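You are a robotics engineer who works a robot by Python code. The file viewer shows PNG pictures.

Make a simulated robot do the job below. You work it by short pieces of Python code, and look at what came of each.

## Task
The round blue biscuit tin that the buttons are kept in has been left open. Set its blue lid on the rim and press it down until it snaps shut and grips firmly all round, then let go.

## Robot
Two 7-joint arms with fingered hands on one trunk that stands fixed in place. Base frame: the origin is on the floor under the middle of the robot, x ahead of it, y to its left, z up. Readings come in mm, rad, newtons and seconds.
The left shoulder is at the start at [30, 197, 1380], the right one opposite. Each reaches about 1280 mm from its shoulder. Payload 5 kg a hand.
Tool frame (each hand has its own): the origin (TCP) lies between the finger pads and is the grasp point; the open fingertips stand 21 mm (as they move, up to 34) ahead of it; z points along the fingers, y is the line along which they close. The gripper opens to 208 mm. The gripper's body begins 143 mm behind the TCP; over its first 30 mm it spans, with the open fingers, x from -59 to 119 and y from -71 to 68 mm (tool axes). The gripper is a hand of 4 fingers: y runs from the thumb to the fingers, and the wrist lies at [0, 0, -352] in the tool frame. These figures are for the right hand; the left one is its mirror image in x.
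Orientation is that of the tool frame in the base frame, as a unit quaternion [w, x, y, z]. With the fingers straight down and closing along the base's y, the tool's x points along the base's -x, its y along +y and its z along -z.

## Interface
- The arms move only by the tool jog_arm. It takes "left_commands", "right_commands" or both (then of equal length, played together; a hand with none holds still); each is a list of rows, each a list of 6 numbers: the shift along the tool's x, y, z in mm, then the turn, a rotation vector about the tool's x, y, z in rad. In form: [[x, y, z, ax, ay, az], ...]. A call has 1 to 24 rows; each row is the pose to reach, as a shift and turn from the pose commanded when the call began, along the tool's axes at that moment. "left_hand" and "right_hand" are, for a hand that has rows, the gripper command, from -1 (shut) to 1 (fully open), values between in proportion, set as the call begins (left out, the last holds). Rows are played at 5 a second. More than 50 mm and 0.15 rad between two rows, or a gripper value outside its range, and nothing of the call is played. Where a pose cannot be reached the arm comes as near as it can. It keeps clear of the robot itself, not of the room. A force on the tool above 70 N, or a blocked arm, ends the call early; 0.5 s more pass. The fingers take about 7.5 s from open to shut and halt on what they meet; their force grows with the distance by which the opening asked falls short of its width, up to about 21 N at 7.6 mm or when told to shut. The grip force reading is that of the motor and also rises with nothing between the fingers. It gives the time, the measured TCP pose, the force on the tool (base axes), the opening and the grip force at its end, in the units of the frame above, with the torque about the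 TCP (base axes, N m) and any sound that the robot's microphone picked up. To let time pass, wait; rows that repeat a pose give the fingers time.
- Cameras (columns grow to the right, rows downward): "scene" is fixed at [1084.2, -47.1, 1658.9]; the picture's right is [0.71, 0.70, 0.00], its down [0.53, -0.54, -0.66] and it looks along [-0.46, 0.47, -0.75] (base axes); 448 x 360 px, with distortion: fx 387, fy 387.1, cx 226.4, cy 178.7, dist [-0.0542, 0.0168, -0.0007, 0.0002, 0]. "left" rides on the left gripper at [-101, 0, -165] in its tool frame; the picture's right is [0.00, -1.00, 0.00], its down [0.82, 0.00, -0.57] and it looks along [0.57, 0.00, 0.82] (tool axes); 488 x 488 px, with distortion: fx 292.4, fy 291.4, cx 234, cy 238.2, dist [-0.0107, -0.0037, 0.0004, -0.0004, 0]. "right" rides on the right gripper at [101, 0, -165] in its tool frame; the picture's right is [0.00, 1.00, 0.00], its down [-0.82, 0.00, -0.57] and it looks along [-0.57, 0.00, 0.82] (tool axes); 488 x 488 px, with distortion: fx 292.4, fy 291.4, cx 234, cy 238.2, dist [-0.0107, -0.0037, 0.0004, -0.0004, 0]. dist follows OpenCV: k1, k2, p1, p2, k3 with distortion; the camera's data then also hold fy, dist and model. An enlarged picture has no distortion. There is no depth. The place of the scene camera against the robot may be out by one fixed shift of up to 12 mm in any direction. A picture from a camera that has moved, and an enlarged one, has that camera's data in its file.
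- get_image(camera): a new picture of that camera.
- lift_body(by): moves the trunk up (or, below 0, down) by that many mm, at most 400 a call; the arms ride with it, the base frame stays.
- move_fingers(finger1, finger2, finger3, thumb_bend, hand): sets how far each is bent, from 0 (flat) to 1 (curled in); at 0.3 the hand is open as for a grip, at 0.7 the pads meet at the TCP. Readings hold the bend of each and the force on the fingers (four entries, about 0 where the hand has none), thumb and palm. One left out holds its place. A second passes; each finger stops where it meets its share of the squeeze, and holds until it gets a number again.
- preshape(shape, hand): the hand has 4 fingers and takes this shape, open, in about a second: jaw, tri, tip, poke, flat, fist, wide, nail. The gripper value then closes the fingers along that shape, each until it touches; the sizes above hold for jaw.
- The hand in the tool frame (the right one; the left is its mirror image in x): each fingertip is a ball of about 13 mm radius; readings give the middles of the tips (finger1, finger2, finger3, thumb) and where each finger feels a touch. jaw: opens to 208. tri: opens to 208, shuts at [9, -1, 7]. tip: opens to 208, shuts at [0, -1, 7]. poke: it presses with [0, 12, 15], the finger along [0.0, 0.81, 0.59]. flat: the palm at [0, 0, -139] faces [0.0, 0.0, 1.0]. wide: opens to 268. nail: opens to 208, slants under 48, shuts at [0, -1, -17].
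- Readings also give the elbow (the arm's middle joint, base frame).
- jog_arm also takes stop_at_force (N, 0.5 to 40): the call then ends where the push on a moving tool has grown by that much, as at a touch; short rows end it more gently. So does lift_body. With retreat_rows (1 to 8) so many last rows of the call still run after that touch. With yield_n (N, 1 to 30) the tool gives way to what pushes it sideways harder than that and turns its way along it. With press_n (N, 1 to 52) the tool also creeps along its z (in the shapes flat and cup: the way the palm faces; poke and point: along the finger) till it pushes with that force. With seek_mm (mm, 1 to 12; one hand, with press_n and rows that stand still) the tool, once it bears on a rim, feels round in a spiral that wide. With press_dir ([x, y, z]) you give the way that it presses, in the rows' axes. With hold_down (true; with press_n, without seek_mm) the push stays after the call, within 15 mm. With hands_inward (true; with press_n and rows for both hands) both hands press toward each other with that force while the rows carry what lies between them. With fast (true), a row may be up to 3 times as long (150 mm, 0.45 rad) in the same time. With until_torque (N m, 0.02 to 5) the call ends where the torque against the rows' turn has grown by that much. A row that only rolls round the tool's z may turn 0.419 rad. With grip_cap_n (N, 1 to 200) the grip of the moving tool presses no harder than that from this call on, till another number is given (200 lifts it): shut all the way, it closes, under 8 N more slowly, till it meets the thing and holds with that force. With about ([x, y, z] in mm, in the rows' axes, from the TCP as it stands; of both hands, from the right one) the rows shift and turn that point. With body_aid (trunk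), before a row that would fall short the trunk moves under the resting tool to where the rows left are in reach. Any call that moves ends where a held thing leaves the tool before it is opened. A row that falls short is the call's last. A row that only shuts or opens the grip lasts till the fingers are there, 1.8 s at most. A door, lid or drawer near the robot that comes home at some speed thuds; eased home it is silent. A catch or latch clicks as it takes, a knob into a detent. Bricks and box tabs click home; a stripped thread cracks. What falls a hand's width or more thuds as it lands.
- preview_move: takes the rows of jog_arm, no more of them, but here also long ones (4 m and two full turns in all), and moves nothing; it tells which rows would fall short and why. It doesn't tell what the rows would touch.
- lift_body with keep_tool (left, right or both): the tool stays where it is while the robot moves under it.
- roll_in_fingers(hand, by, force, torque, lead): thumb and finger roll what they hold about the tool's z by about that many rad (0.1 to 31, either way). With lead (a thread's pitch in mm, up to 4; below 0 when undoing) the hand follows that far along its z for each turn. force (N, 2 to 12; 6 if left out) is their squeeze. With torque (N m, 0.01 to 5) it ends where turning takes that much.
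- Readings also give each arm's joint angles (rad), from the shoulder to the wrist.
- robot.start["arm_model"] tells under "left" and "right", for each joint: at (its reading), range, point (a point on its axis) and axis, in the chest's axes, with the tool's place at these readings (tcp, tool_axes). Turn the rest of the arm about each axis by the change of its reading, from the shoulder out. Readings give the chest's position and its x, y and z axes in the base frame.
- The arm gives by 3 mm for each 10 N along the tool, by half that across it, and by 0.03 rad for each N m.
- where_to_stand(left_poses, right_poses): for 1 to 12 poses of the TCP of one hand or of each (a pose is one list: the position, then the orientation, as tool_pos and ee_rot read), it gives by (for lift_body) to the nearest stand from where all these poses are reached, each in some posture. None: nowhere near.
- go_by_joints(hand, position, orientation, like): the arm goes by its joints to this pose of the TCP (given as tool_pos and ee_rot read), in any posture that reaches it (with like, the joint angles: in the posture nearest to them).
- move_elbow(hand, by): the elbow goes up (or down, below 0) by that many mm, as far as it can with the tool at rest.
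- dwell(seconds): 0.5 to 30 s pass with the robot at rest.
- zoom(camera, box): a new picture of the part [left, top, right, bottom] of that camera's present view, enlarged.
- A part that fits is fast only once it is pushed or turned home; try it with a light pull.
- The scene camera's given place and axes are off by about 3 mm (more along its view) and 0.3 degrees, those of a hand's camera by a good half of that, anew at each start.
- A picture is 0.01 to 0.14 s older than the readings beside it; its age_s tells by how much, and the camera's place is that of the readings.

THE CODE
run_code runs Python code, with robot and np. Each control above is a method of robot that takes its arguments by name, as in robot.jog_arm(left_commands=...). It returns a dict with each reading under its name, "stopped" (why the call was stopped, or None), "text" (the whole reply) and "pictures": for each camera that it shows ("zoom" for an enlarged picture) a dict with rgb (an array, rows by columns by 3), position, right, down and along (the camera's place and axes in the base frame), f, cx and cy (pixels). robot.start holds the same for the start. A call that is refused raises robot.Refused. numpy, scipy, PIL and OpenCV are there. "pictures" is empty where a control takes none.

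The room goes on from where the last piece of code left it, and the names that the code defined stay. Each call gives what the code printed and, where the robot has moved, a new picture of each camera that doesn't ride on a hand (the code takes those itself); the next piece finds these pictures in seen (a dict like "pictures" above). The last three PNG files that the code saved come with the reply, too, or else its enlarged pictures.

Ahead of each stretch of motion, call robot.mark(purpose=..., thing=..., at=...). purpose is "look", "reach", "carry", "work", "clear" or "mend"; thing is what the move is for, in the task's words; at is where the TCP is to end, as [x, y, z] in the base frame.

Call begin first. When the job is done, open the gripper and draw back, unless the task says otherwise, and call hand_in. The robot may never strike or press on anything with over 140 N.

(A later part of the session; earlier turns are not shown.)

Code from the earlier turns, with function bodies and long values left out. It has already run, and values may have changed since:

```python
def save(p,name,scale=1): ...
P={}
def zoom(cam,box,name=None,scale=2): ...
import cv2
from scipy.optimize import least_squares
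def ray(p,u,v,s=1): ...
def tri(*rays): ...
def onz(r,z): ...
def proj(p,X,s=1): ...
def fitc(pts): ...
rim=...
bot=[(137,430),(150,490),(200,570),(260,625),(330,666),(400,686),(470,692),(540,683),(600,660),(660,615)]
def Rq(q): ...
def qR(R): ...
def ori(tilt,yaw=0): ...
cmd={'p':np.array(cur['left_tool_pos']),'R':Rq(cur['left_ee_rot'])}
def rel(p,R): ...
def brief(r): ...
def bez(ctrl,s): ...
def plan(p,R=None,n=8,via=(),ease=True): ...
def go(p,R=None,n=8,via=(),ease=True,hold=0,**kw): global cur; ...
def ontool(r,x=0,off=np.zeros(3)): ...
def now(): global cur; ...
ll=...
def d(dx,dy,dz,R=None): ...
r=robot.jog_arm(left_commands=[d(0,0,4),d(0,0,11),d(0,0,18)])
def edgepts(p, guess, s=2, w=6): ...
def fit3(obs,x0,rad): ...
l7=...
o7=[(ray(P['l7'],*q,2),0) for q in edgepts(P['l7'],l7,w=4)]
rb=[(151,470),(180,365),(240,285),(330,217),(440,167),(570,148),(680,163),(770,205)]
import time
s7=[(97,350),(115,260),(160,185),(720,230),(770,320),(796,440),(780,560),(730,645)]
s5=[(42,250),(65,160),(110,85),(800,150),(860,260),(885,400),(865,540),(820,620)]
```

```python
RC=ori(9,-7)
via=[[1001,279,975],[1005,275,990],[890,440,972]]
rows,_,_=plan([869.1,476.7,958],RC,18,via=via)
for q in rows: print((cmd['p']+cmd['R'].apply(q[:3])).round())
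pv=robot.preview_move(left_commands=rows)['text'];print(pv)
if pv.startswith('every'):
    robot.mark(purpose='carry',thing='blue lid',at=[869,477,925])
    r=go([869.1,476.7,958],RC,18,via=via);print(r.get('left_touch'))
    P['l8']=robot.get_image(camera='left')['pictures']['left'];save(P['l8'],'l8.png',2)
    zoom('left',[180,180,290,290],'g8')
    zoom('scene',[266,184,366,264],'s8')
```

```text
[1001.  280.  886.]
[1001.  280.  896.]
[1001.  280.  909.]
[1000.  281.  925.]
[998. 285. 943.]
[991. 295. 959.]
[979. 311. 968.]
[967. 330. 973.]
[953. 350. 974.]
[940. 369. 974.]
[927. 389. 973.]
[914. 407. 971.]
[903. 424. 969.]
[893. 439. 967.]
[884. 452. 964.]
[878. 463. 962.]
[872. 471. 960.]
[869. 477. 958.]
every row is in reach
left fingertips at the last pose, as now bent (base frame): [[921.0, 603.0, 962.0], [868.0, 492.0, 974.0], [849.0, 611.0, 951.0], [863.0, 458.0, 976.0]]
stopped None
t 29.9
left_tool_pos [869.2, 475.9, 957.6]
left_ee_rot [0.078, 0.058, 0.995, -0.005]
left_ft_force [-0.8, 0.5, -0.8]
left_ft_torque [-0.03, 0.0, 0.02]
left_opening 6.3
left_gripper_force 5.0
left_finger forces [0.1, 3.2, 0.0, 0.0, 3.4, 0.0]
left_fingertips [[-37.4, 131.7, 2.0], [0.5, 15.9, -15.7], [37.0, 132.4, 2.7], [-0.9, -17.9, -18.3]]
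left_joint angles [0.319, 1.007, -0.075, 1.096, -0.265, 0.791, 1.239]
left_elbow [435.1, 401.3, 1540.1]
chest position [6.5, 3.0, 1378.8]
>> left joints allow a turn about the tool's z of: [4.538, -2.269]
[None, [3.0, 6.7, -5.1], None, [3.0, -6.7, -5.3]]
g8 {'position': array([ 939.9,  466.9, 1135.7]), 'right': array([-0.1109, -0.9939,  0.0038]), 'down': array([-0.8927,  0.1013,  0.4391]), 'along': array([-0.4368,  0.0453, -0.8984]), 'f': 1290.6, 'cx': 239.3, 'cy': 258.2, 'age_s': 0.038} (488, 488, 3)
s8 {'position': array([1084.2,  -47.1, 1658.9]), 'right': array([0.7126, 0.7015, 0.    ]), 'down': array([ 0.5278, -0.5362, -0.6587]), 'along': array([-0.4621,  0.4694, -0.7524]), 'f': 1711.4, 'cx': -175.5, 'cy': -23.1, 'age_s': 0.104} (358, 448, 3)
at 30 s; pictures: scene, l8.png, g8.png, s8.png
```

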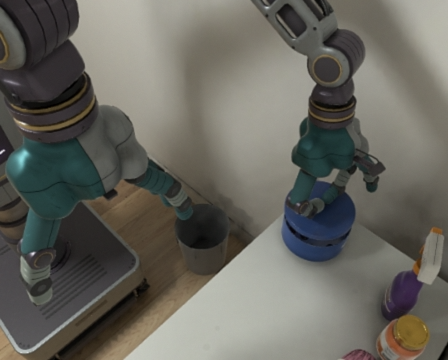

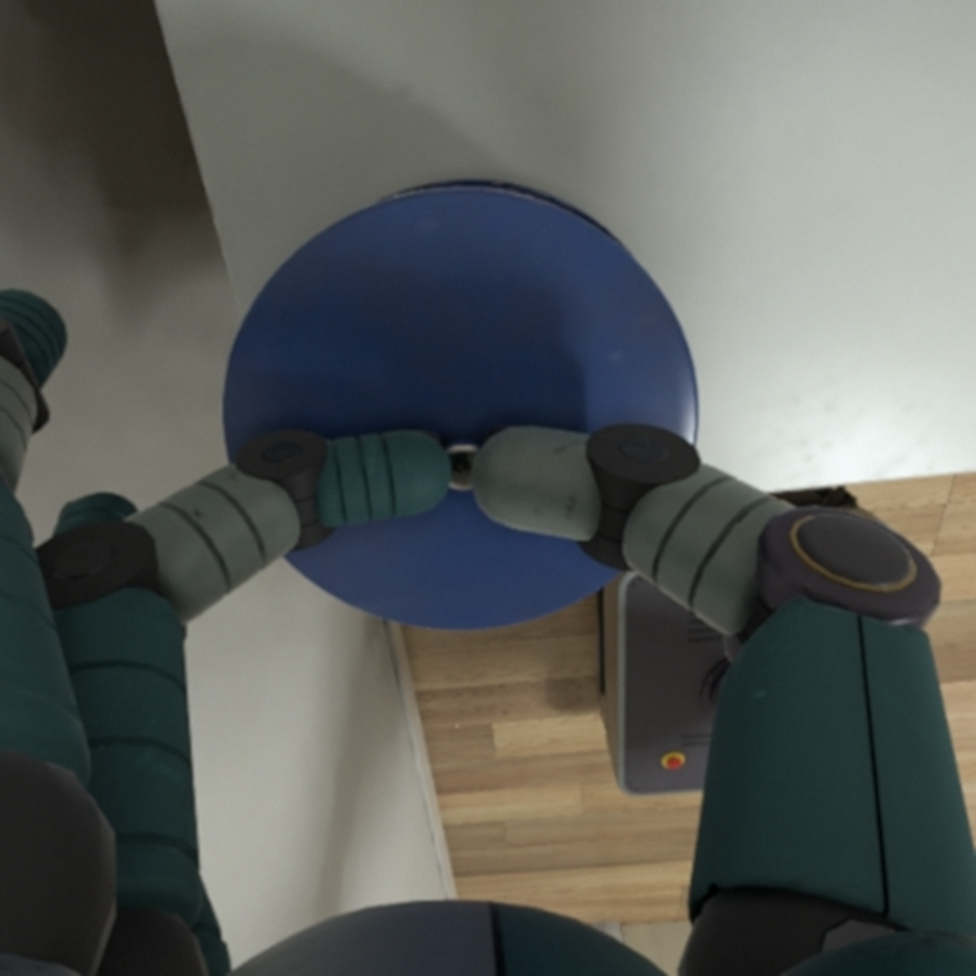

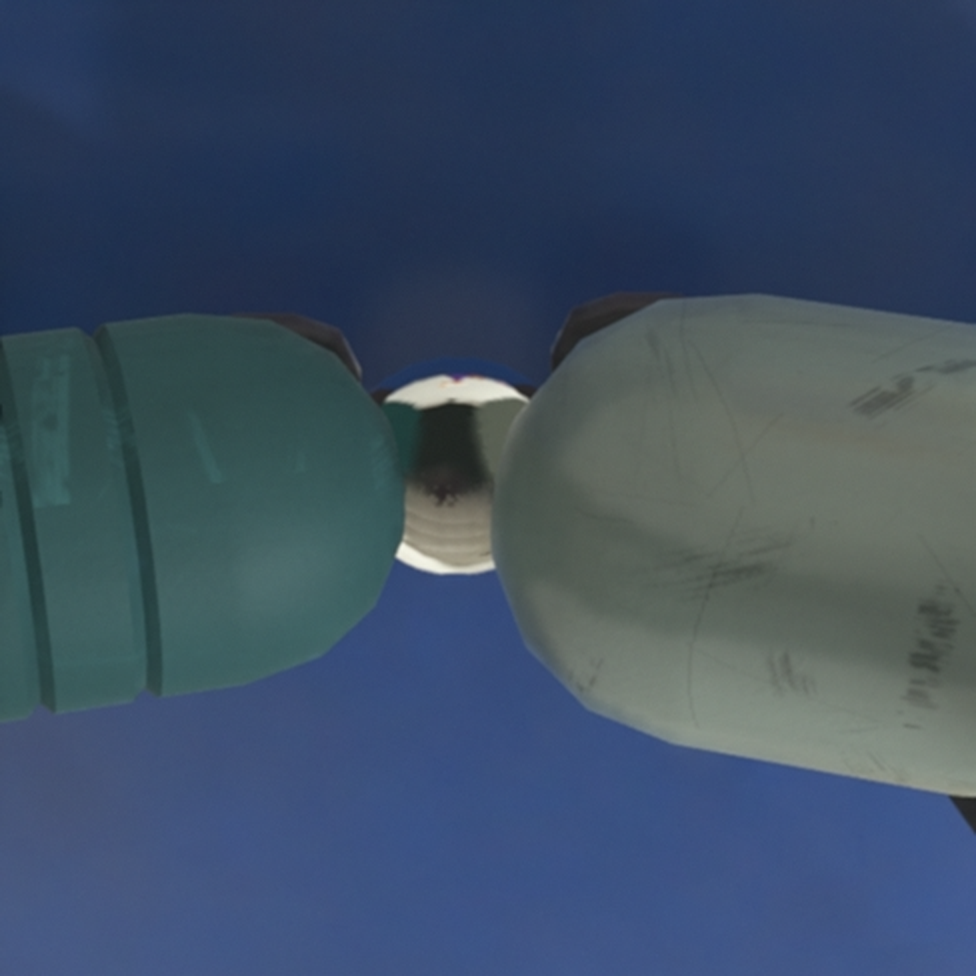

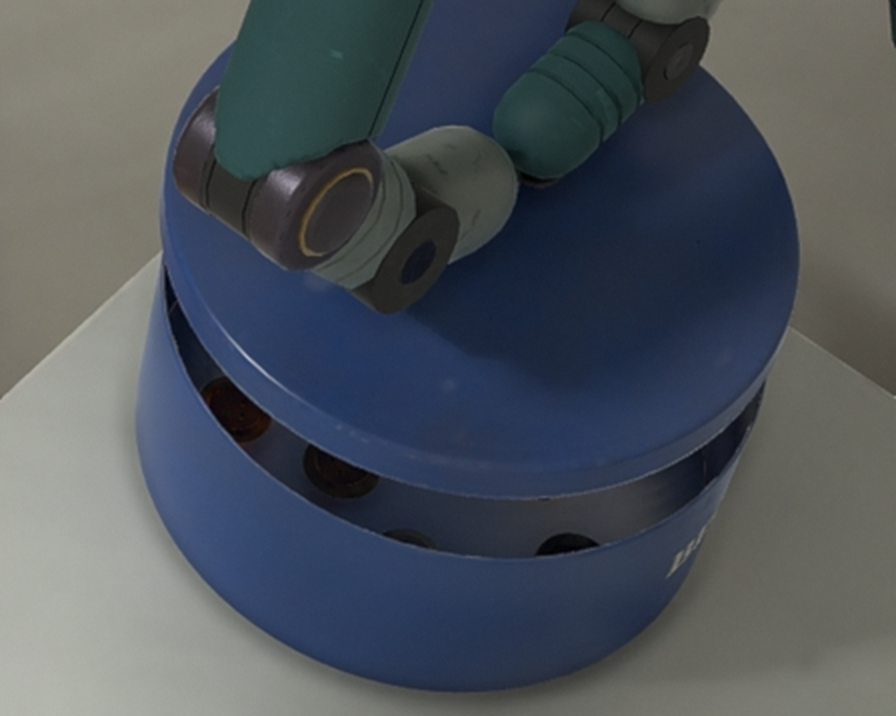

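```python
print('left lid',fit3([(ray(P['l8'],*q,2),0) for q in edgepts(P['l8'],[q for q in l7 if q[1]>240 or q[0]<350],w=4)],[866,478,950],80.3))
s8t=[(161,200),(175,125),(215,62),(715,80),(770,150),(798,240)]
s8b=[(175,295),(215,358),(280,420),(350,460),(430,488),(510,498),(600,490),(680,462),(740,415)]
print('scene lid',fit3([(ray(P['s8'],*q,2),0) for q in edgepts(P['s8'],s8t+s8b,w=4)[:6]]+[(ray(P['s8'],*q,2),-13) for q in s8b],[866,478,950],80.3))
zoom('left',[165,70,325,130],'e8')
zoom('scene',[278,205,318,245],'s8a')
zoom('scene',[318,205,358,245],'s8b')
```

```text
left lid (array([861.3, 477.1, 951.8]), array([-0.9, -0.7]), 0.11)
scene lid (array([864.3, 479.4, 956.3]), array([-1.7,  0.5]), 0.37)
e8 {'position': array([ 939.9,  466.9, 1135.7]), 'right': array([-0.1109, -0.9939,  0.0038]), 'down': array([-0.8927,  0.1013,  0.4391]), 'along': array([-0.4368,  0.0453, -0.8984]), 'f': 886.9, 'cx': 210.0, 'cy': 666.4, 'age_s': 0.038} (488, 488, 3)
s8a {'position': array([1084.2,  -47.1, 1658.9]), 'right': array([0.7126, 0.7015, 0.    ]), 'down': array([ 0.5278, -0.5362, -0.6587]), 'along': array([-0.4621,  0.4694, -0.7524]), 'f': 3445.8, 'cx': -416.0, 'cy': -234.8, 'age_s': 0.104} (358, 448, 3)
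s8b {'position': array([1084.2,  -47.1, 1658.9]), 'right': array([0.7126, 0.7015, 0.    ]), 'down': array([ 0.5278, -0.5362, -0.6587]), 'along': array([-0.4621,  0.4694, -0.7524]), 'f': 3424.2, 'cx': -769.3, 'cy': -233.3, 'age_s': 0.104} (358, 448, 3)
at 30 s; pictures: e8.png, s8a.png, s8b.png
```

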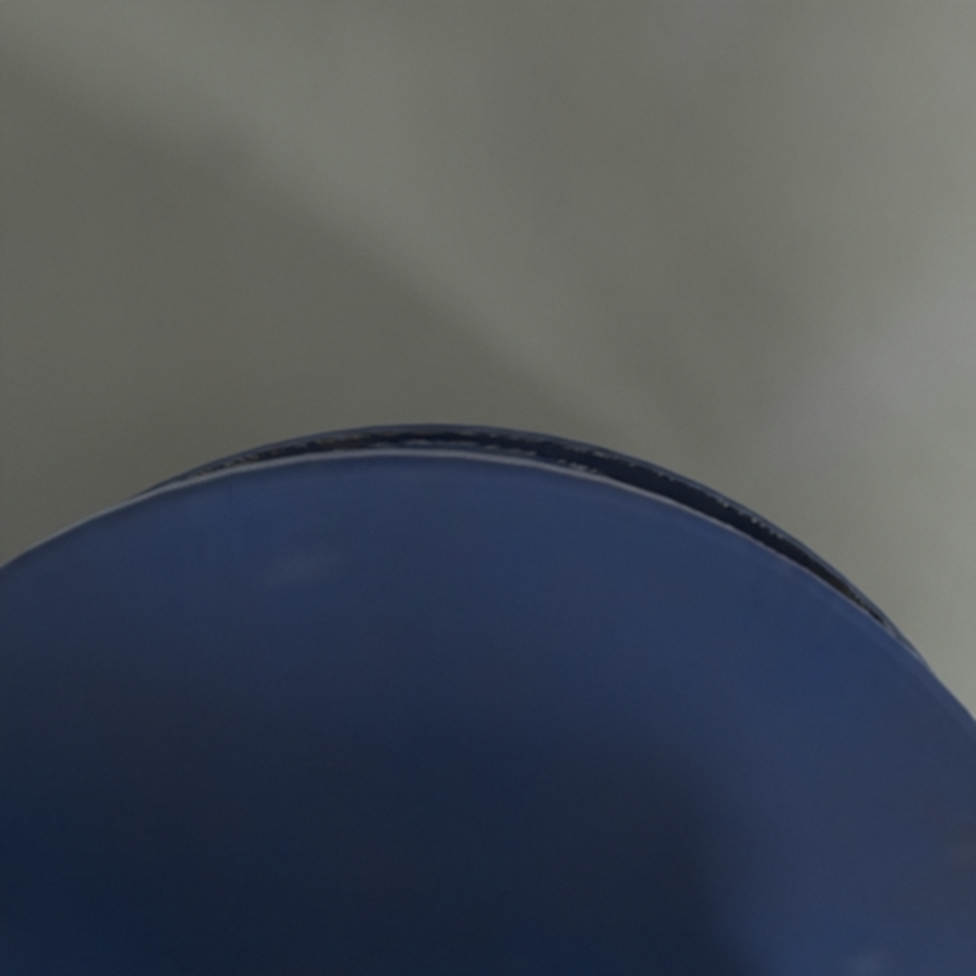

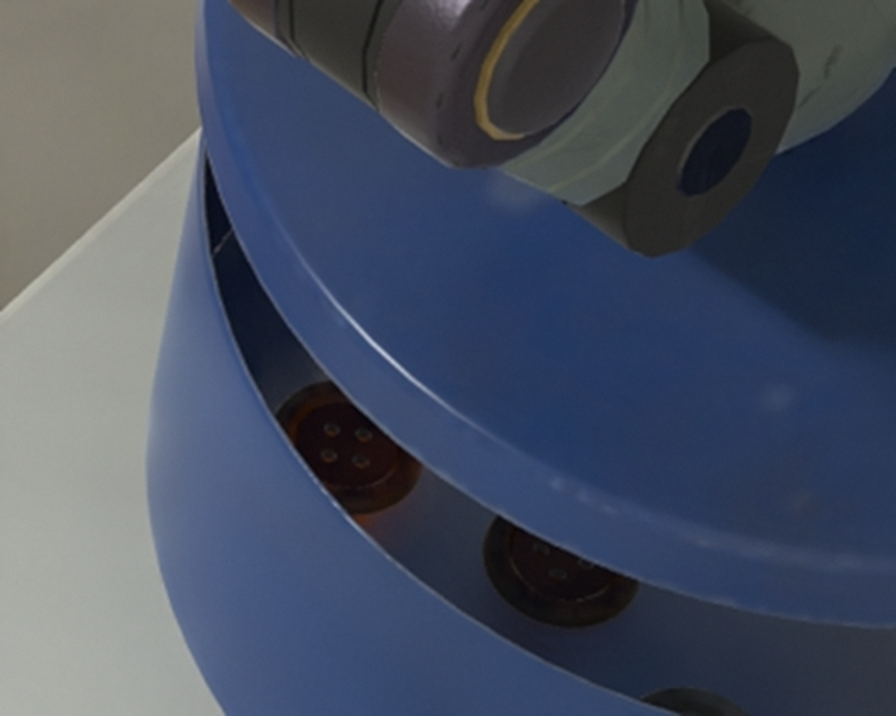

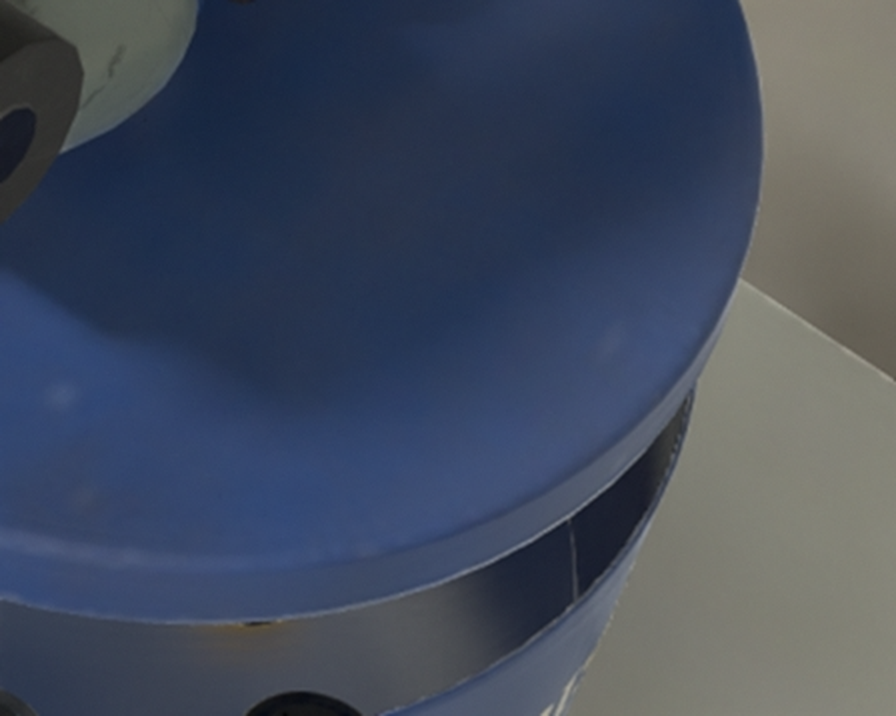

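```python
def fitfix(pts,rad,x0=(865,478)):
    pts=np.array(pts)[:,:2]
    s=least_squares(lambda q:np.linalg.norm(pts-q,axis=1)-rad,x0);return s.x.round(1),round(float(np.sqrt(np.mean(s.fun**2))),2)
def topedge(p,us,v0,v1):
    im=p['rgb'].astype(float);G=im[...,1]+im[...,0]-im[...,2];out=[]
    for u in us:
        col=G[v0:v1,u-1:u+2].mean(1);g=col[:-2]-col[2:]
        k=np.argmax(g>12)
        seg=col[k-3:k+5];m=(col[k-5:k-2].mean()+seg.min())/2
        j=np.argmax(seg<m);out.append((u,v0+k-3+j-1+(seg[j-1]-m)/(seg[j-1]-seg[j])))
    return out
te=topedge(P['e8'],range(90,450,15),190,380)
print(np.round(te,1).tolist())
for z in [912,916]:
    print(z,fitfix([onz(ray(P['e8'],*q),z) for q in te],78.8),fitc([onz(ray(P['e8'],*q),z) for q in te]))
le=[(0,566),(70,525),(160,488),(260,460),(400,448),(520,459),(620,485),(740,531),(840,592),(975,716)]
for z in [948,952]:
    print('lid',z,fitfix([onz(ray(P['e8'],*q,2),z) for q in le],80.3))
# scene: lid's lower edge against rim
lb=[ray(P['s8a'],*q,2) for q in [(215,175),(250,270),(330,378),(420,460),(500,514),(640,580),(760,613),(880,628)]]+[ray(P['s8b'],*q,2) for q in [(0,600),(120,620),(240,622),(360,606),(480,568),(570,519),(640,456),(690,392)]]
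for z in [936,939,942,945]: print('lid bottom',z,fitc([onz(q,z) for q in lb]))
for z in [913,916,919]: print('rim',z,fitc([onz(ray(P['tin_s'],*q,2),z) for q in rim]))
```

```text
[[90.0, 236.5], [105.0, 230.4], [120.0, 225.5], [135.0, 221.1], [150.0, 217.8], [165.0, 215.1], [180.0, 213.3], [195.0, 212.0], [210.0, 211.5], [225.0, 211.6], [240.0, 212.3], [255.0, 214.0], [270.0, 216.1], [285.0, 219.4], [300.0, 222.8], [315.0, 227.6], [330.0, 232.7], [345.0, 239.1], [360.0, 246.1], [375.0, 254.3], [390.0, 263.7], [405.0, 274.1], [420.0, 285.7], [435.0, 299.6]]
912 (array([865.7, 472.8]), 0.14) (array([862.7, 473.7,  81.8]), 0.02)
916 (array([865.6, 473.1]), 0.07) (array([864.1, 473.5,  80.3]), 0.02)
lid 948 (array([861.7, 476.8]), 0.16)
lid 952 (array([861.5, 477. ]), 0.15)
lid bottom 936 (array([861.3, 485.4,  81.6]), 0.27)
lid bottom 939 (array([862.2, 483.2,  81.2]), 0.27)
lid bottom 942 (array([863.1, 481. ,  80.9]), 0.27)
lid bottom 945 (array([864.1, 478.7,  80.6]), 0.27)
rim 913 (array([866.1, 482.6,  79.1]), 0.27)
rim 916 (array([867. , 480.5,  78.8]), 0.27)
rim 919 (array([867.9, 478.4,  78.5]), 0.27)
at 30 s; pictures: none, as the robot has not moved
```

```python
cmd['p']=np.array([869.1,476.3,957.8])
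zs=[7,12,16,18.5,20.5,22.5,24.5,26.5,28.5,30.5,32.5,34.5,36.5,38.5,40.5]
rows=[d(2.4,-2,-3)]+[d(4.2,-3.5,-z) for z in zs]
robot.mark(purpose='carry',thing='blue lid',at=[873,473,928])
r=robot.jog_arm(left_commands=rows,stop_at_force=2.5);cur=r;brief(r);print(r.get('left_touch'))
P['l9']=robot.get_image(camera='left')['pictures']['left'];save(P['l9'],'l9.png',2)
zoom('left',[165,70,325,130],'e9')
zoom('scene',[266,184,366,264],'s9')
```

```text
stopped stopped in row 14 (left hand): the force on the tool changed by as much as was asked; the commanded pose now lies on the row's line, as far along as the tool got
t 33.2
left_tool_pos [873.3, 471.9, 926.0]
left_ee_rot [0.079, 0.063, 0.995, -0.003]
left_ft_force [-0.1, 1.0, -0.7]
left_ft_torque [-0.02, -0.02, 0.01]
left_opening 6.4
left_gripper_force 4.8
left_finger forces [0.0, 4.6, 0.0, 0.0, 5.2, 0.0]
left_fingertips [[-37.4, 131.7, 2.0], [0.5, 15.9, -15.7], [37.0, 132.4, 2.7], [0.3, -18.3, -19.4]]
left_joint angles [0.323, 1.056, -0.08, 1.072, -0.265, 0.759, 1.232]
left_elbow [444.7, 396.2, 1517.7]
chest position [6.6, 2.9, 1378.8]
>> left joints allow a turn about the tool's z of: [4.538, -2.269]
>> stopped in row 14 (left hand): the force on the tool changed by as much as was asked; the commanded pose now lies on the row's line, as far along as the tool got
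[None, [2.5, 6.7, -5.4], None, [2.9, -6.1, -6.8]]
e9 {'position': array([ 947. ,  462.5, 1105.2]), 'right': array([-0.1208, -0.9927, -0.0032]), 'down': array([-0.8941,  0.1075,  0.4348]), 'along': array([-0.4313,  0.0554, -0.9005]), 'f': 886.9, 'cx': 210.0, 'cy': 666.4, 'age_s': 0.025} (488, 488, 3)
s9 {'position': array([1084.2,  -47.1, 1658.9]), 'right': array([0.7126, 0.7015, 0.    ]), 'down': array([ 0.5278, -0.5362, -0.6587]), 'along': array([-0.4621,  0.4694, -0.7524]), 'f': 1711.4, 'cx': -175.5, 'cy': -23.1, 'age_s': 0.091} (358, 448, 3)
at 33 s; pictures: scene, l9.png, e9.png, s9.png
```

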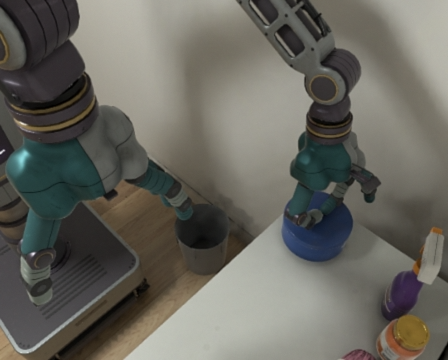

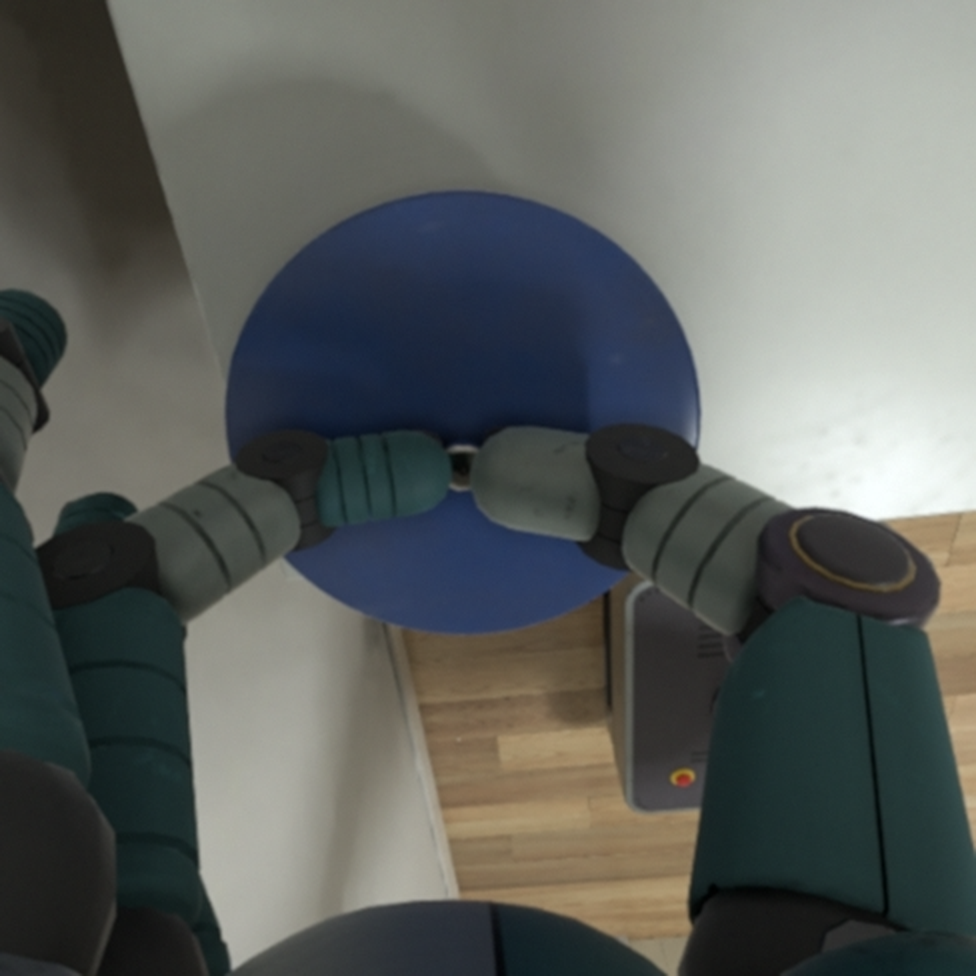

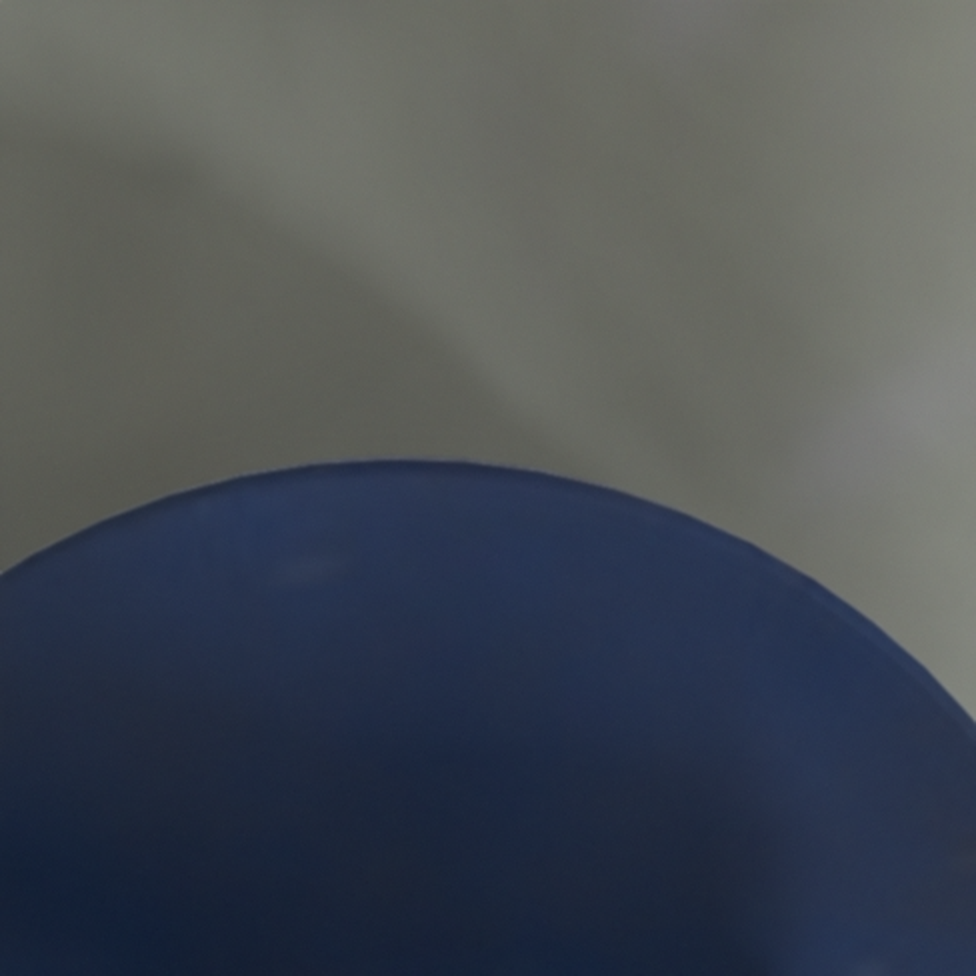

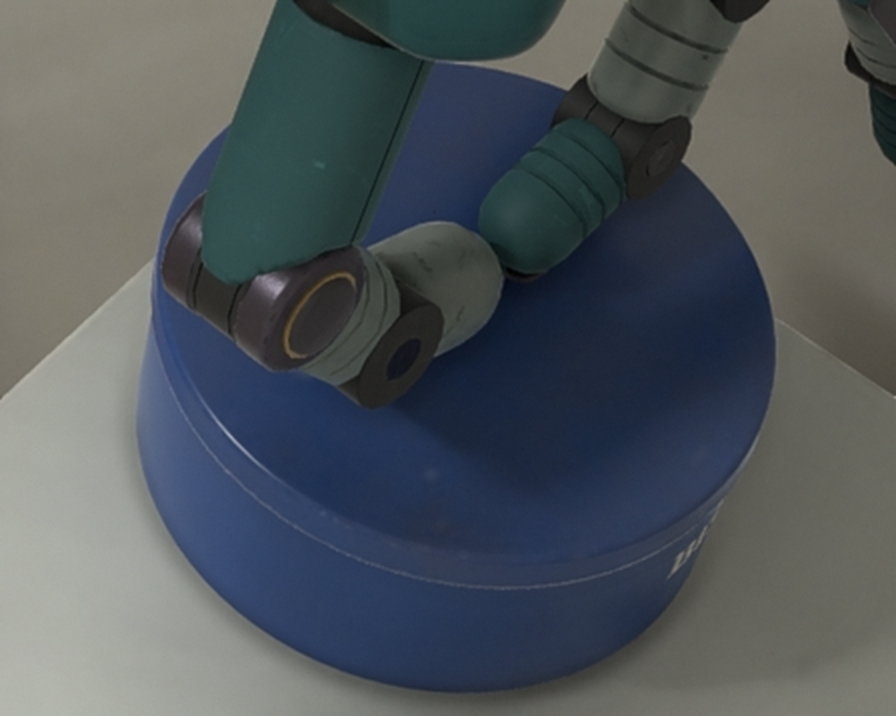

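```python
print('left lid',fit3([(ray(P['l9'],*q,2),0) for q in edgepts(P['l9'],l7,w=5)],[866,478,920],80.3))
s9b=[(160,360),(190,424),(240,485),(300,533),(360,561),(430,581),(500,589),(570,584),(640,567),(690,543)]
for z in [903,906,909]: print(z,fitc([onz(ray(P['s9'],*q,2),z) for q in s9b]))
s9t=[(165,220),(195,165),(222,131),(450,62),(540,82),(700,183),(750,250),(775,340)]
for z in [917,920,923]: print(z,fitc([onz(ray(P['s9'],*q,2),z) for q in edgepts(P['s9'],s9t+s9b,w=3)[:8]]))
```

```text
left lid (array([869.2, 474.8, 921.2]), array([0.1, 0.1]), 0.08)
903 (array([866.4, 485. ,  83.7]), 0.44)
906 (array([867.3, 482.9,  83.4]), 0.44)
909 (array([868.1, 480.8,  83.1]), 0.44)
917 (array([867. , 480.7,  80.8]), 0.13)
920 (array([867.8, 478.6,  80.4]), 0.13)
923 (array([868.7, 476.5,  80.1]), 0.13)
at 33 s; pictures: none, as the robot has not moved
```

```python
cmd['p']=np.array([873.3,472.5,925.8])
down=[float(x) for x in cmd['R'].inv().apply([0,0,-1])]
robot.mark(purpose='work',thing='blue lid',at=[873,473,914])
r=robot.jog_arm(left_commands=[[0,0,0,0,0,0]]*8,press_n=25,press_dir=down);cur=r;brief(r);print(r.get('left_touch'))
P['l10']=robot.get_image(camera='left')['pictures']['left'];save(P['l10'],'l10.png',2)
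zoom('scene',[266,184,366,264],'s10')
```

```text
stopped None
t 35.0
left_tool_pos [874.0, 471.6, 920.7]
left_ee_rot [0.082, 0.063, 0.995, -0.003]
left_ft_force [-4.1, -1.3, 25.7]
left_ft_torque [0.02, 0.06, 0.02]
left_opening 11.5
left_gripper_force 5.1
left_finger forces [0.1, 14.0, 0.0, 0.1, 18.1, 0.0]
left_fingertips [[-37.4, 131.7, 2.0], [-0.5, 16.1, -18.0], [37.0, 132.4, 2.7], [-0.8, -17.4, -21.3]]
left_joint angles [0.325, 1.07, -0.082, 1.058, -0.264, 0.754, 1.229]
left_elbow [446.2, 397.9, 1509.1]
chest position [4.6, 1.6, 1377.1]
>> left joints allow a turn about the tool's z of: [4.538, -2.269]
>> heard: snap
[None, [1.8, 7.5, -13.0], None, [3.2, -5.7, -13.3]]
s10 {'position': array([1084.2,  -47.1, 1658.9]), 'right': array([0.7126, 0.7015, 0.    ]), 'down': array([ 0.5278, -0.5362, -0.6587]), 'along': array([-0.4621,  0.4694, -0.7524]), 'f': 1711.4, 'cx': -175.5, 'cy': -23.1, 'age_s': 0.105} (358, 448, 3)
at 35 s; pictures: scene, l10.png, s10.png
```

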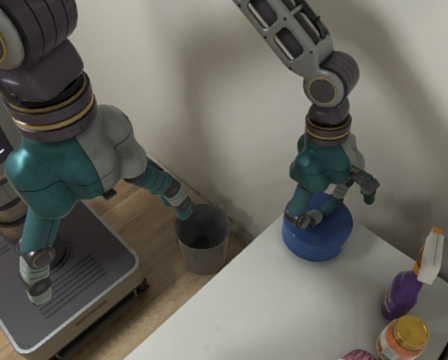

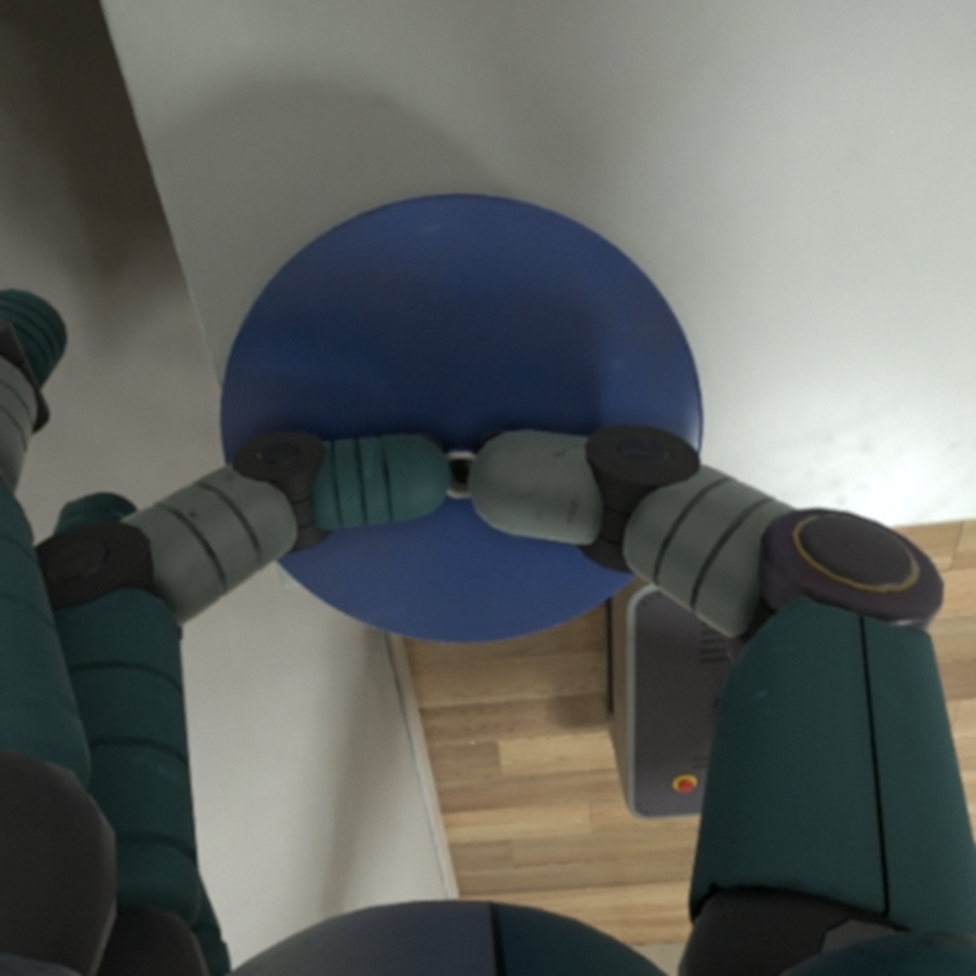

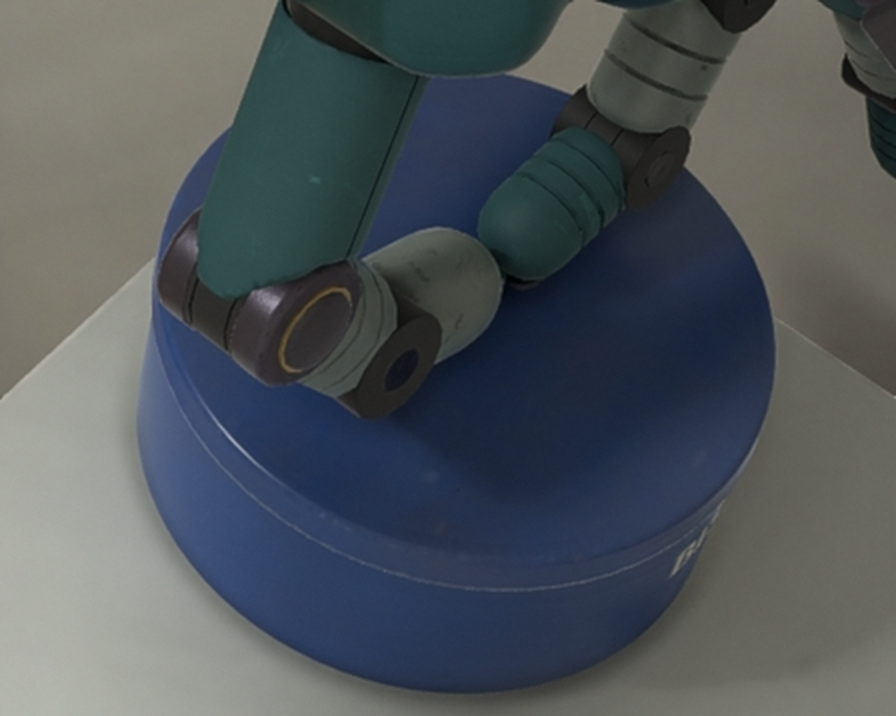

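```python
def shift(a,b,box):
    x0,y0,x1,y1=[v//2 for v in box]
    A=cv2.cvtColor(a['rgb'].astype(np.uint8),cv2.COLOR_RGB2GRAY).astype(np.float32)
    B=cv2.cvtColor(b['rgb'].astype(np.uint8),cv2.COLOR_RGB2GRAY).astype(np.float32)
    W=np.array([[1,0,x0],[0,1,y0]],np.float32)
    cc,W=cv2.findTransformECC(A[y0:y1,x0:x1],B,W,cv2.MOTION_TRANSLATION,(3,200,1e-6),None,1)
    return np.round(2*(W[:,2]-[x0,y0]),2),round(cc,3)
def skirt(p,us=(300,360,430,500,570,640)):
    G=p['rgb'].astype(float).sum(2);out=[]
    for u,v in zip(us,(535,563,583,591,586,569)):
        c=G[v//2-9:v//2+10,u//2-2:u//2+3].mean(1);k=np.argmax(c[2:-2]-(c[:-4]+c[4:])/2)+2
        w=np.clip(c[k-2:k+3]-max(c[k-2],c[k+2]),0,None);out.append(2*(v//2-9+k+(w@np.arange(-2,3))/w.sum()))
    return np.round(out,1)
def base(p): return np.round(np.array(edgepts(p,bot+[(450,100)]*3,w=5))[2:9,1],1)
for n in ['s9','s10']: print(n,skirt(P[n]),base(P[n]))
robot.mark(purpose='work',thing='blue lid',at=[874,472,917])
r=robot.jog_arm(left_commands=[[0,0,0,0,0,0]]*5,press_n=38,press_dir=down);cur=r;brief(r);print(r.get('left_touch'))
zoom('scene',[266,184,366,264],'s11')
print(skirt(P['s11']),base(P['s11']))
P['l11']=robot.get_image(camera='left')['pictures']['left']
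for n in ['l10','l11']: print('left lid',fit3([(ray(P[n],*q,2),0) for q in edgepts(P[n],np.array(l7)+[0,8],w=6)],[866,478,920],80.3))
zoom('left',[180,180,290,290],'g11')
```

```text
s9 [528.2 558.5 579.3 587.1 581.  558.7] [571.  626.5 665.5 686.2 691.7 682.8 660.1]
s10 [530.  561.1 581.1 589.  583.  561.1] [571.  626.6 665.7 686.8 692.5 683.3 660.4]
stopped None
t 36.1
left_tool_pos [873.7, 472.0, 919.0]
left_ee_rot [0.083, 0.063, 0.995, -0.002]
left_ft_force [-6.7, -2.6, 37.3]
left_ft_torque [0.06, 0.1, 0.0]
left_opening 14.8
left_gripper_force 4.9
left_finger forces [0.1, 19.6, 0.0, 0.0, 26.1, 0.1]
left_fingertips [[-37.4, 131.7, 2.0], [0.3, 16.1, -20.0], [37.0, 132.4, 2.7], [-1.2, -16.5, -21.8]]
left_joint angles [0.326, 1.077, -0.082, 1.051, -0.262, 0.752, 1.227]
left_elbow [447.5, 396.4, 1506.0]
chest position [2.2, 1.3, 1377.8]
>> left joints allow a turn about the tool's z of: [4.538, -2.269]
[None, [2.2, 6.5, -14.4], None, [2.8, -6.1, -15.4]]
s11 {'position': array([1084.2,  -47.1, 1658.9]), 'right': array([0.7126, 0.7015, 0.    ]), 'down': array([ 0.5278, -0.5362, -0.6587]), 'along': array([-0.4621,  0.4694, -0.7524]), 'f': 1711.4, 'cx': -175.5, 'cy': -23.1, 'age_s': 0.103} (358, 448, 3)
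[530.  560.6 581.4 589.1 583.2 561.5] [571.  626.6 665.8 686.6 692.8 683.9 661. ]
left lid (array([868.8, 474.3, 919.7]), array([0.2, 0.1]), 0.1)
left lid (array([867.9, 474.7, 918.7]), array([-0.1, -0.1]), 0.08)
g11 {'position': array([ 945.6,  461.6, 1098.1]), 'right': array([-0.1209, -0.9926, -0.0066]), 'down': array([-0.8975,  0.1066,  0.4281]), 'along': array([-0.4242,  0.0577, -0.9038]), 'f': 1290.6, 'cx': 239.3, 'cy': 258.2, 'age_s': 0.036} (488, 488, 3)
at 36 s; pictures: scene, s11.png, g11.png
```

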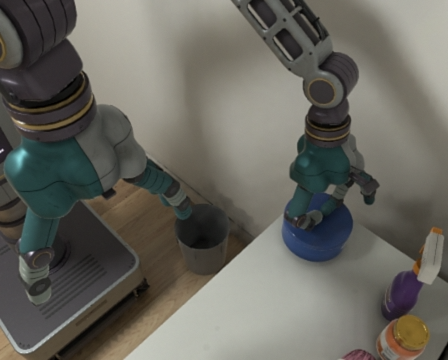

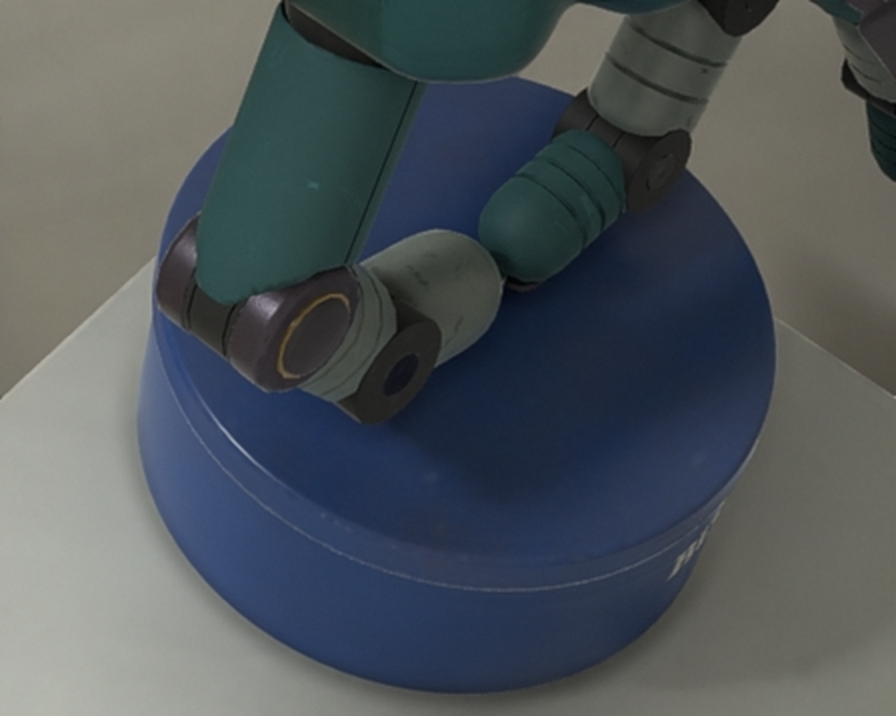

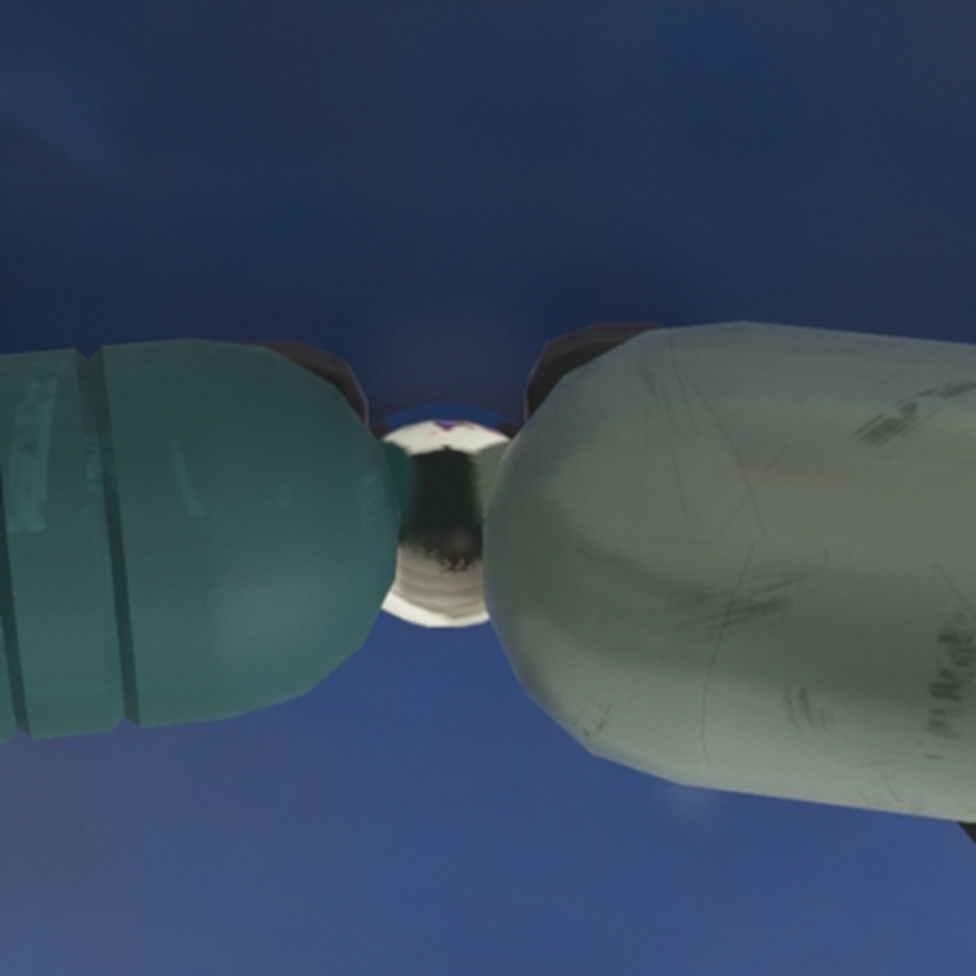

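```python
cmd['p']=np.array([873.7,472.0,919.0])
robot.mark(purpose='work',thing='blue lid',at=[874,472,928])
r=robot.jog_arm(left_commands=[d(0,0,3),d(0,0,6),d(0,0,8),d(0,0,9.5)]);cur=r;brief(r);print(r.get('left_touch'))
zoom('scene',[266,184,366,264],'s12')
print(skirt(P['s12']),base(P['s12']))
zoom('left',[180,180,290,290],'g12')
```

```text
stopped None
t 37.2
left_tool_pos [874.0, 472.6, 920.0]
left_ee_rot [0.082, 0.062, 0.995, -0.002]
left_ft_force [-4.3, -1.4, 21.4]
left_ft_torque [0.01, 0.07, -0.02]
left_opening 12.5
left_gripper_force 5.3
left_finger forces [0.1, 12.0, 0.0, 0.1, 17.0, 0.1]
left_fingertips [[-37.4, 131.7, 2.0], [0.3, 15.5, -18.8], [37.0, 132.4, 2.7], [0.1, -16.7, -21.1]]
left_joint angles [0.325, 1.072, -0.084, 1.056, -0.26, 0.756, 1.227]
left_elbow [448.5, 397.9, 1510.0]
chest position [4.2, 1.0, 1377.6]
>> left joints allow a turn about the tool's z of: [4.538, -2.269]
[None, [2.0, 6.8, -12.9], None, [2.3, -6.0, -13.6]]
s12 {'position': array([1084.2,  -47.1, 1658.9]), 'right': array([0.7126, 0.7015, 0.    ]), 'down': array([ 0.5278, -0.5362, -0.6587]), 'along': array([-0.4621,  0.4694, -0.7524]), 'f': 1711.4, 'cx': -175.5, 'cy': -23.1, 'age_s': 0.111} (358, 448, 3)
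[530.1 560.2 581.2 589.1 583.6 562. ] [570.8 626.5 665.9 686.6 692.8 683.5 661.3]
g12 {'position': array([ 946. ,  462.2, 1100.6]), 'right': array([-0.1211, -0.9926, -0.0041]), 'down': array([-0.8955,  0.1074,  0.4319]), 'along': array([-0.4283,  0.056 , -0.9019]), 'f': 1290.6, 'cx': 239.3, 'cy': 258.2, 'age_s': 0.044} (488, 488, 3)
at 37 s; pictures: scene, s12.png, g12.png
```

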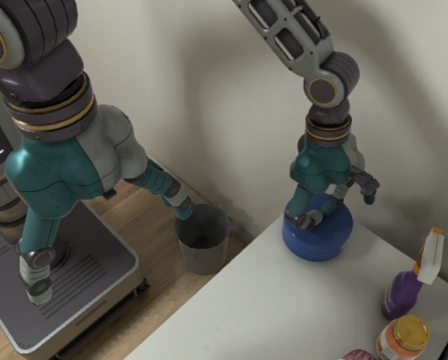

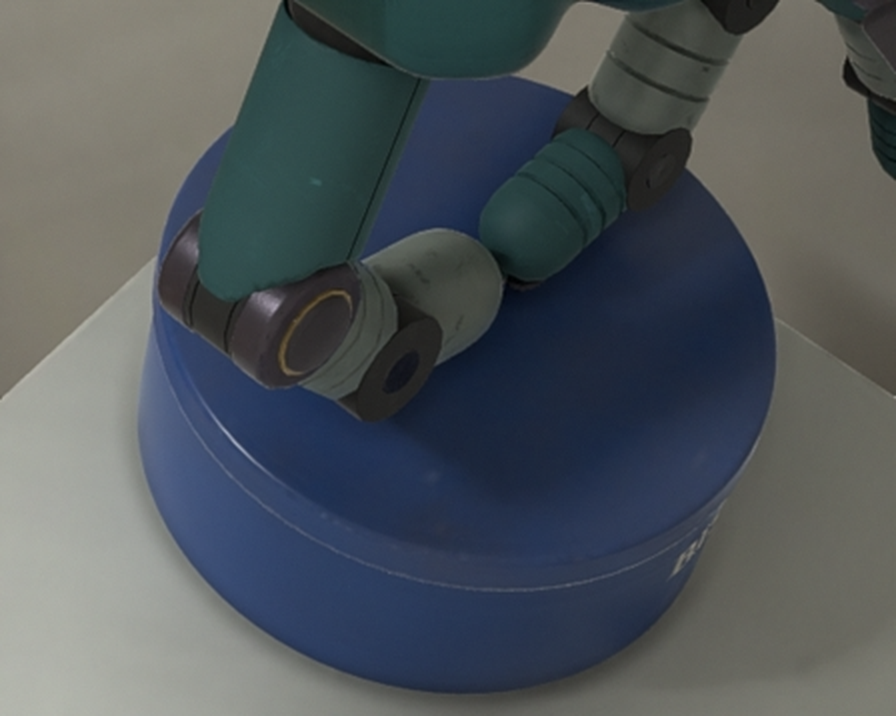

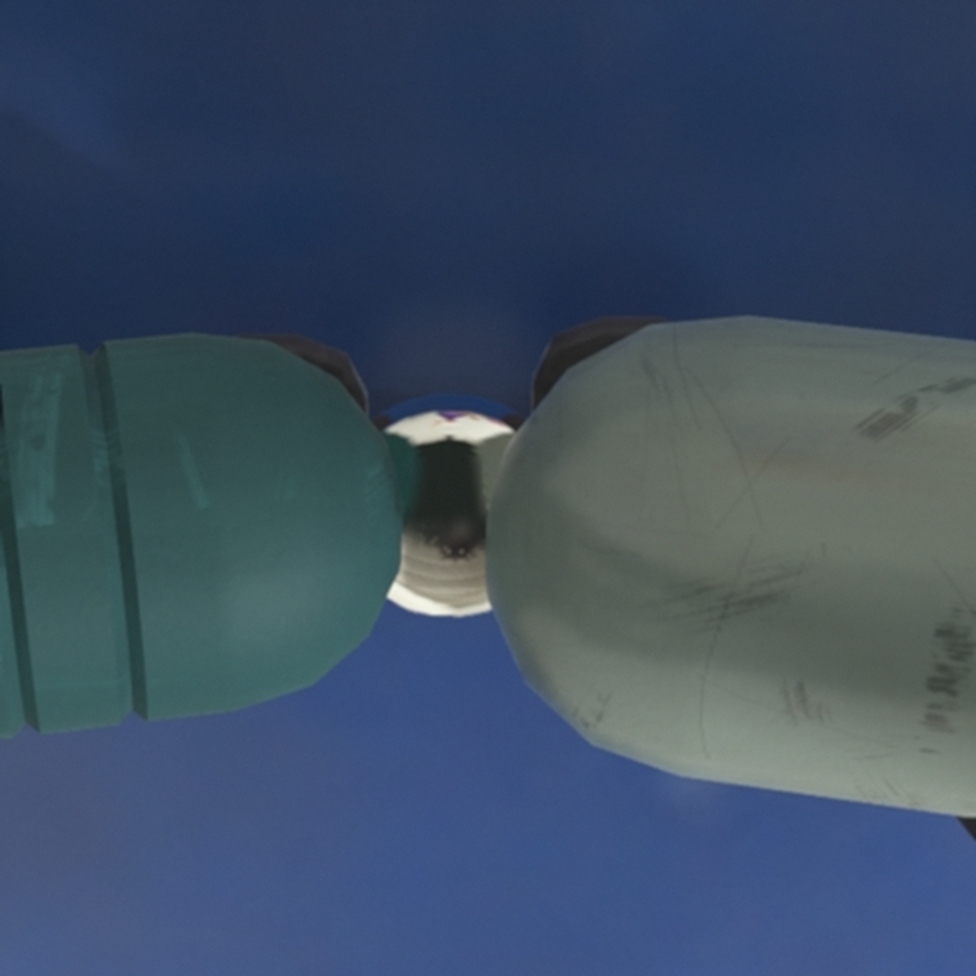

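```python
robot.mark(purpose='work',thing='blue lid',at=[874,472,928])
r=robot.jog_arm(left_commands=[d(0,0,6),d(0,0,11),d(0,0,14.5),d(0,0,17)]);cur=r;brief(r);print(r.get('left_touch'))
zoom('scene',[266,184,366,264],'s13')
print(skirt(P['s13']),base(P['s13']))
zoom('left',[180,180,290,290],'g13')
```

```text
stopped None
t 38.4
left_tool_pos [873.1, 471.8, 927.8]
left_ee_rot [0.079, 0.062, 0.995, -0.004]
left_ft_force [-1.0, 0.4, -1.0]
left_ft_torque [0.01, 0.0, -0.01]
left_opening 6.3
left_gripper_force 4.9
left_finger forces [0.0, 4.1, 0.0, 0.0, 4.0, 0.0]
left_fingertips [[-37.4, 131.7, 2.0], [-0.2, 16.1, -15.8], [37.0, 132.4, 2.7], [0.0, -16.9, -19.1]]
left_joint angles [0.319, 1.054, -0.086, 1.072, -0.258, 0.759, 1.229]
left_elbow [443.4, 399.2, 1520.4]
chest position [6.2, 1.7, 1377.7]
>> left joints allow a turn about the tool's z of: [4.538, -2.269]
>> heard: pop
[None, [3.5, 7.4, -6.4], None, [2.9, -5.8, -7.9]]
s13 {'position': array([1084.2,  -47.1, 1658.9]), 'right': array([0.7126, 0.7015, 0.    ]), 'down': array([ 0.5278, -0.5362, -0.6587]), 'along': array([-0.4621,  0.4694, -0.7524]), 'f': 1711.4, 'cx': -175.5, 'cy': -23.1, 'age_s': 0.108} (358, 448, 3)
[524.6 555.3 576.5 584.  578.5 556.5] [570.7 626.  664.7 685.4 691.4 682.8 659.8]
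g13 {'position': array([ 946.1,  462.7, 1106.7]), 'right': array([-0.1216, -0.9926, -0.004 ]), 'down': array([-0.8942,  0.1078,  0.4345]), 'along': array([-0.4309,  0.0564, -0.9007]), 'f': 1290.6, 'cx': 239.3, 'cy': 258.2, 'age_s': 0.042} (488, 488, 3)
at 38 s; pictures: scene, s13.png, g13.png
```

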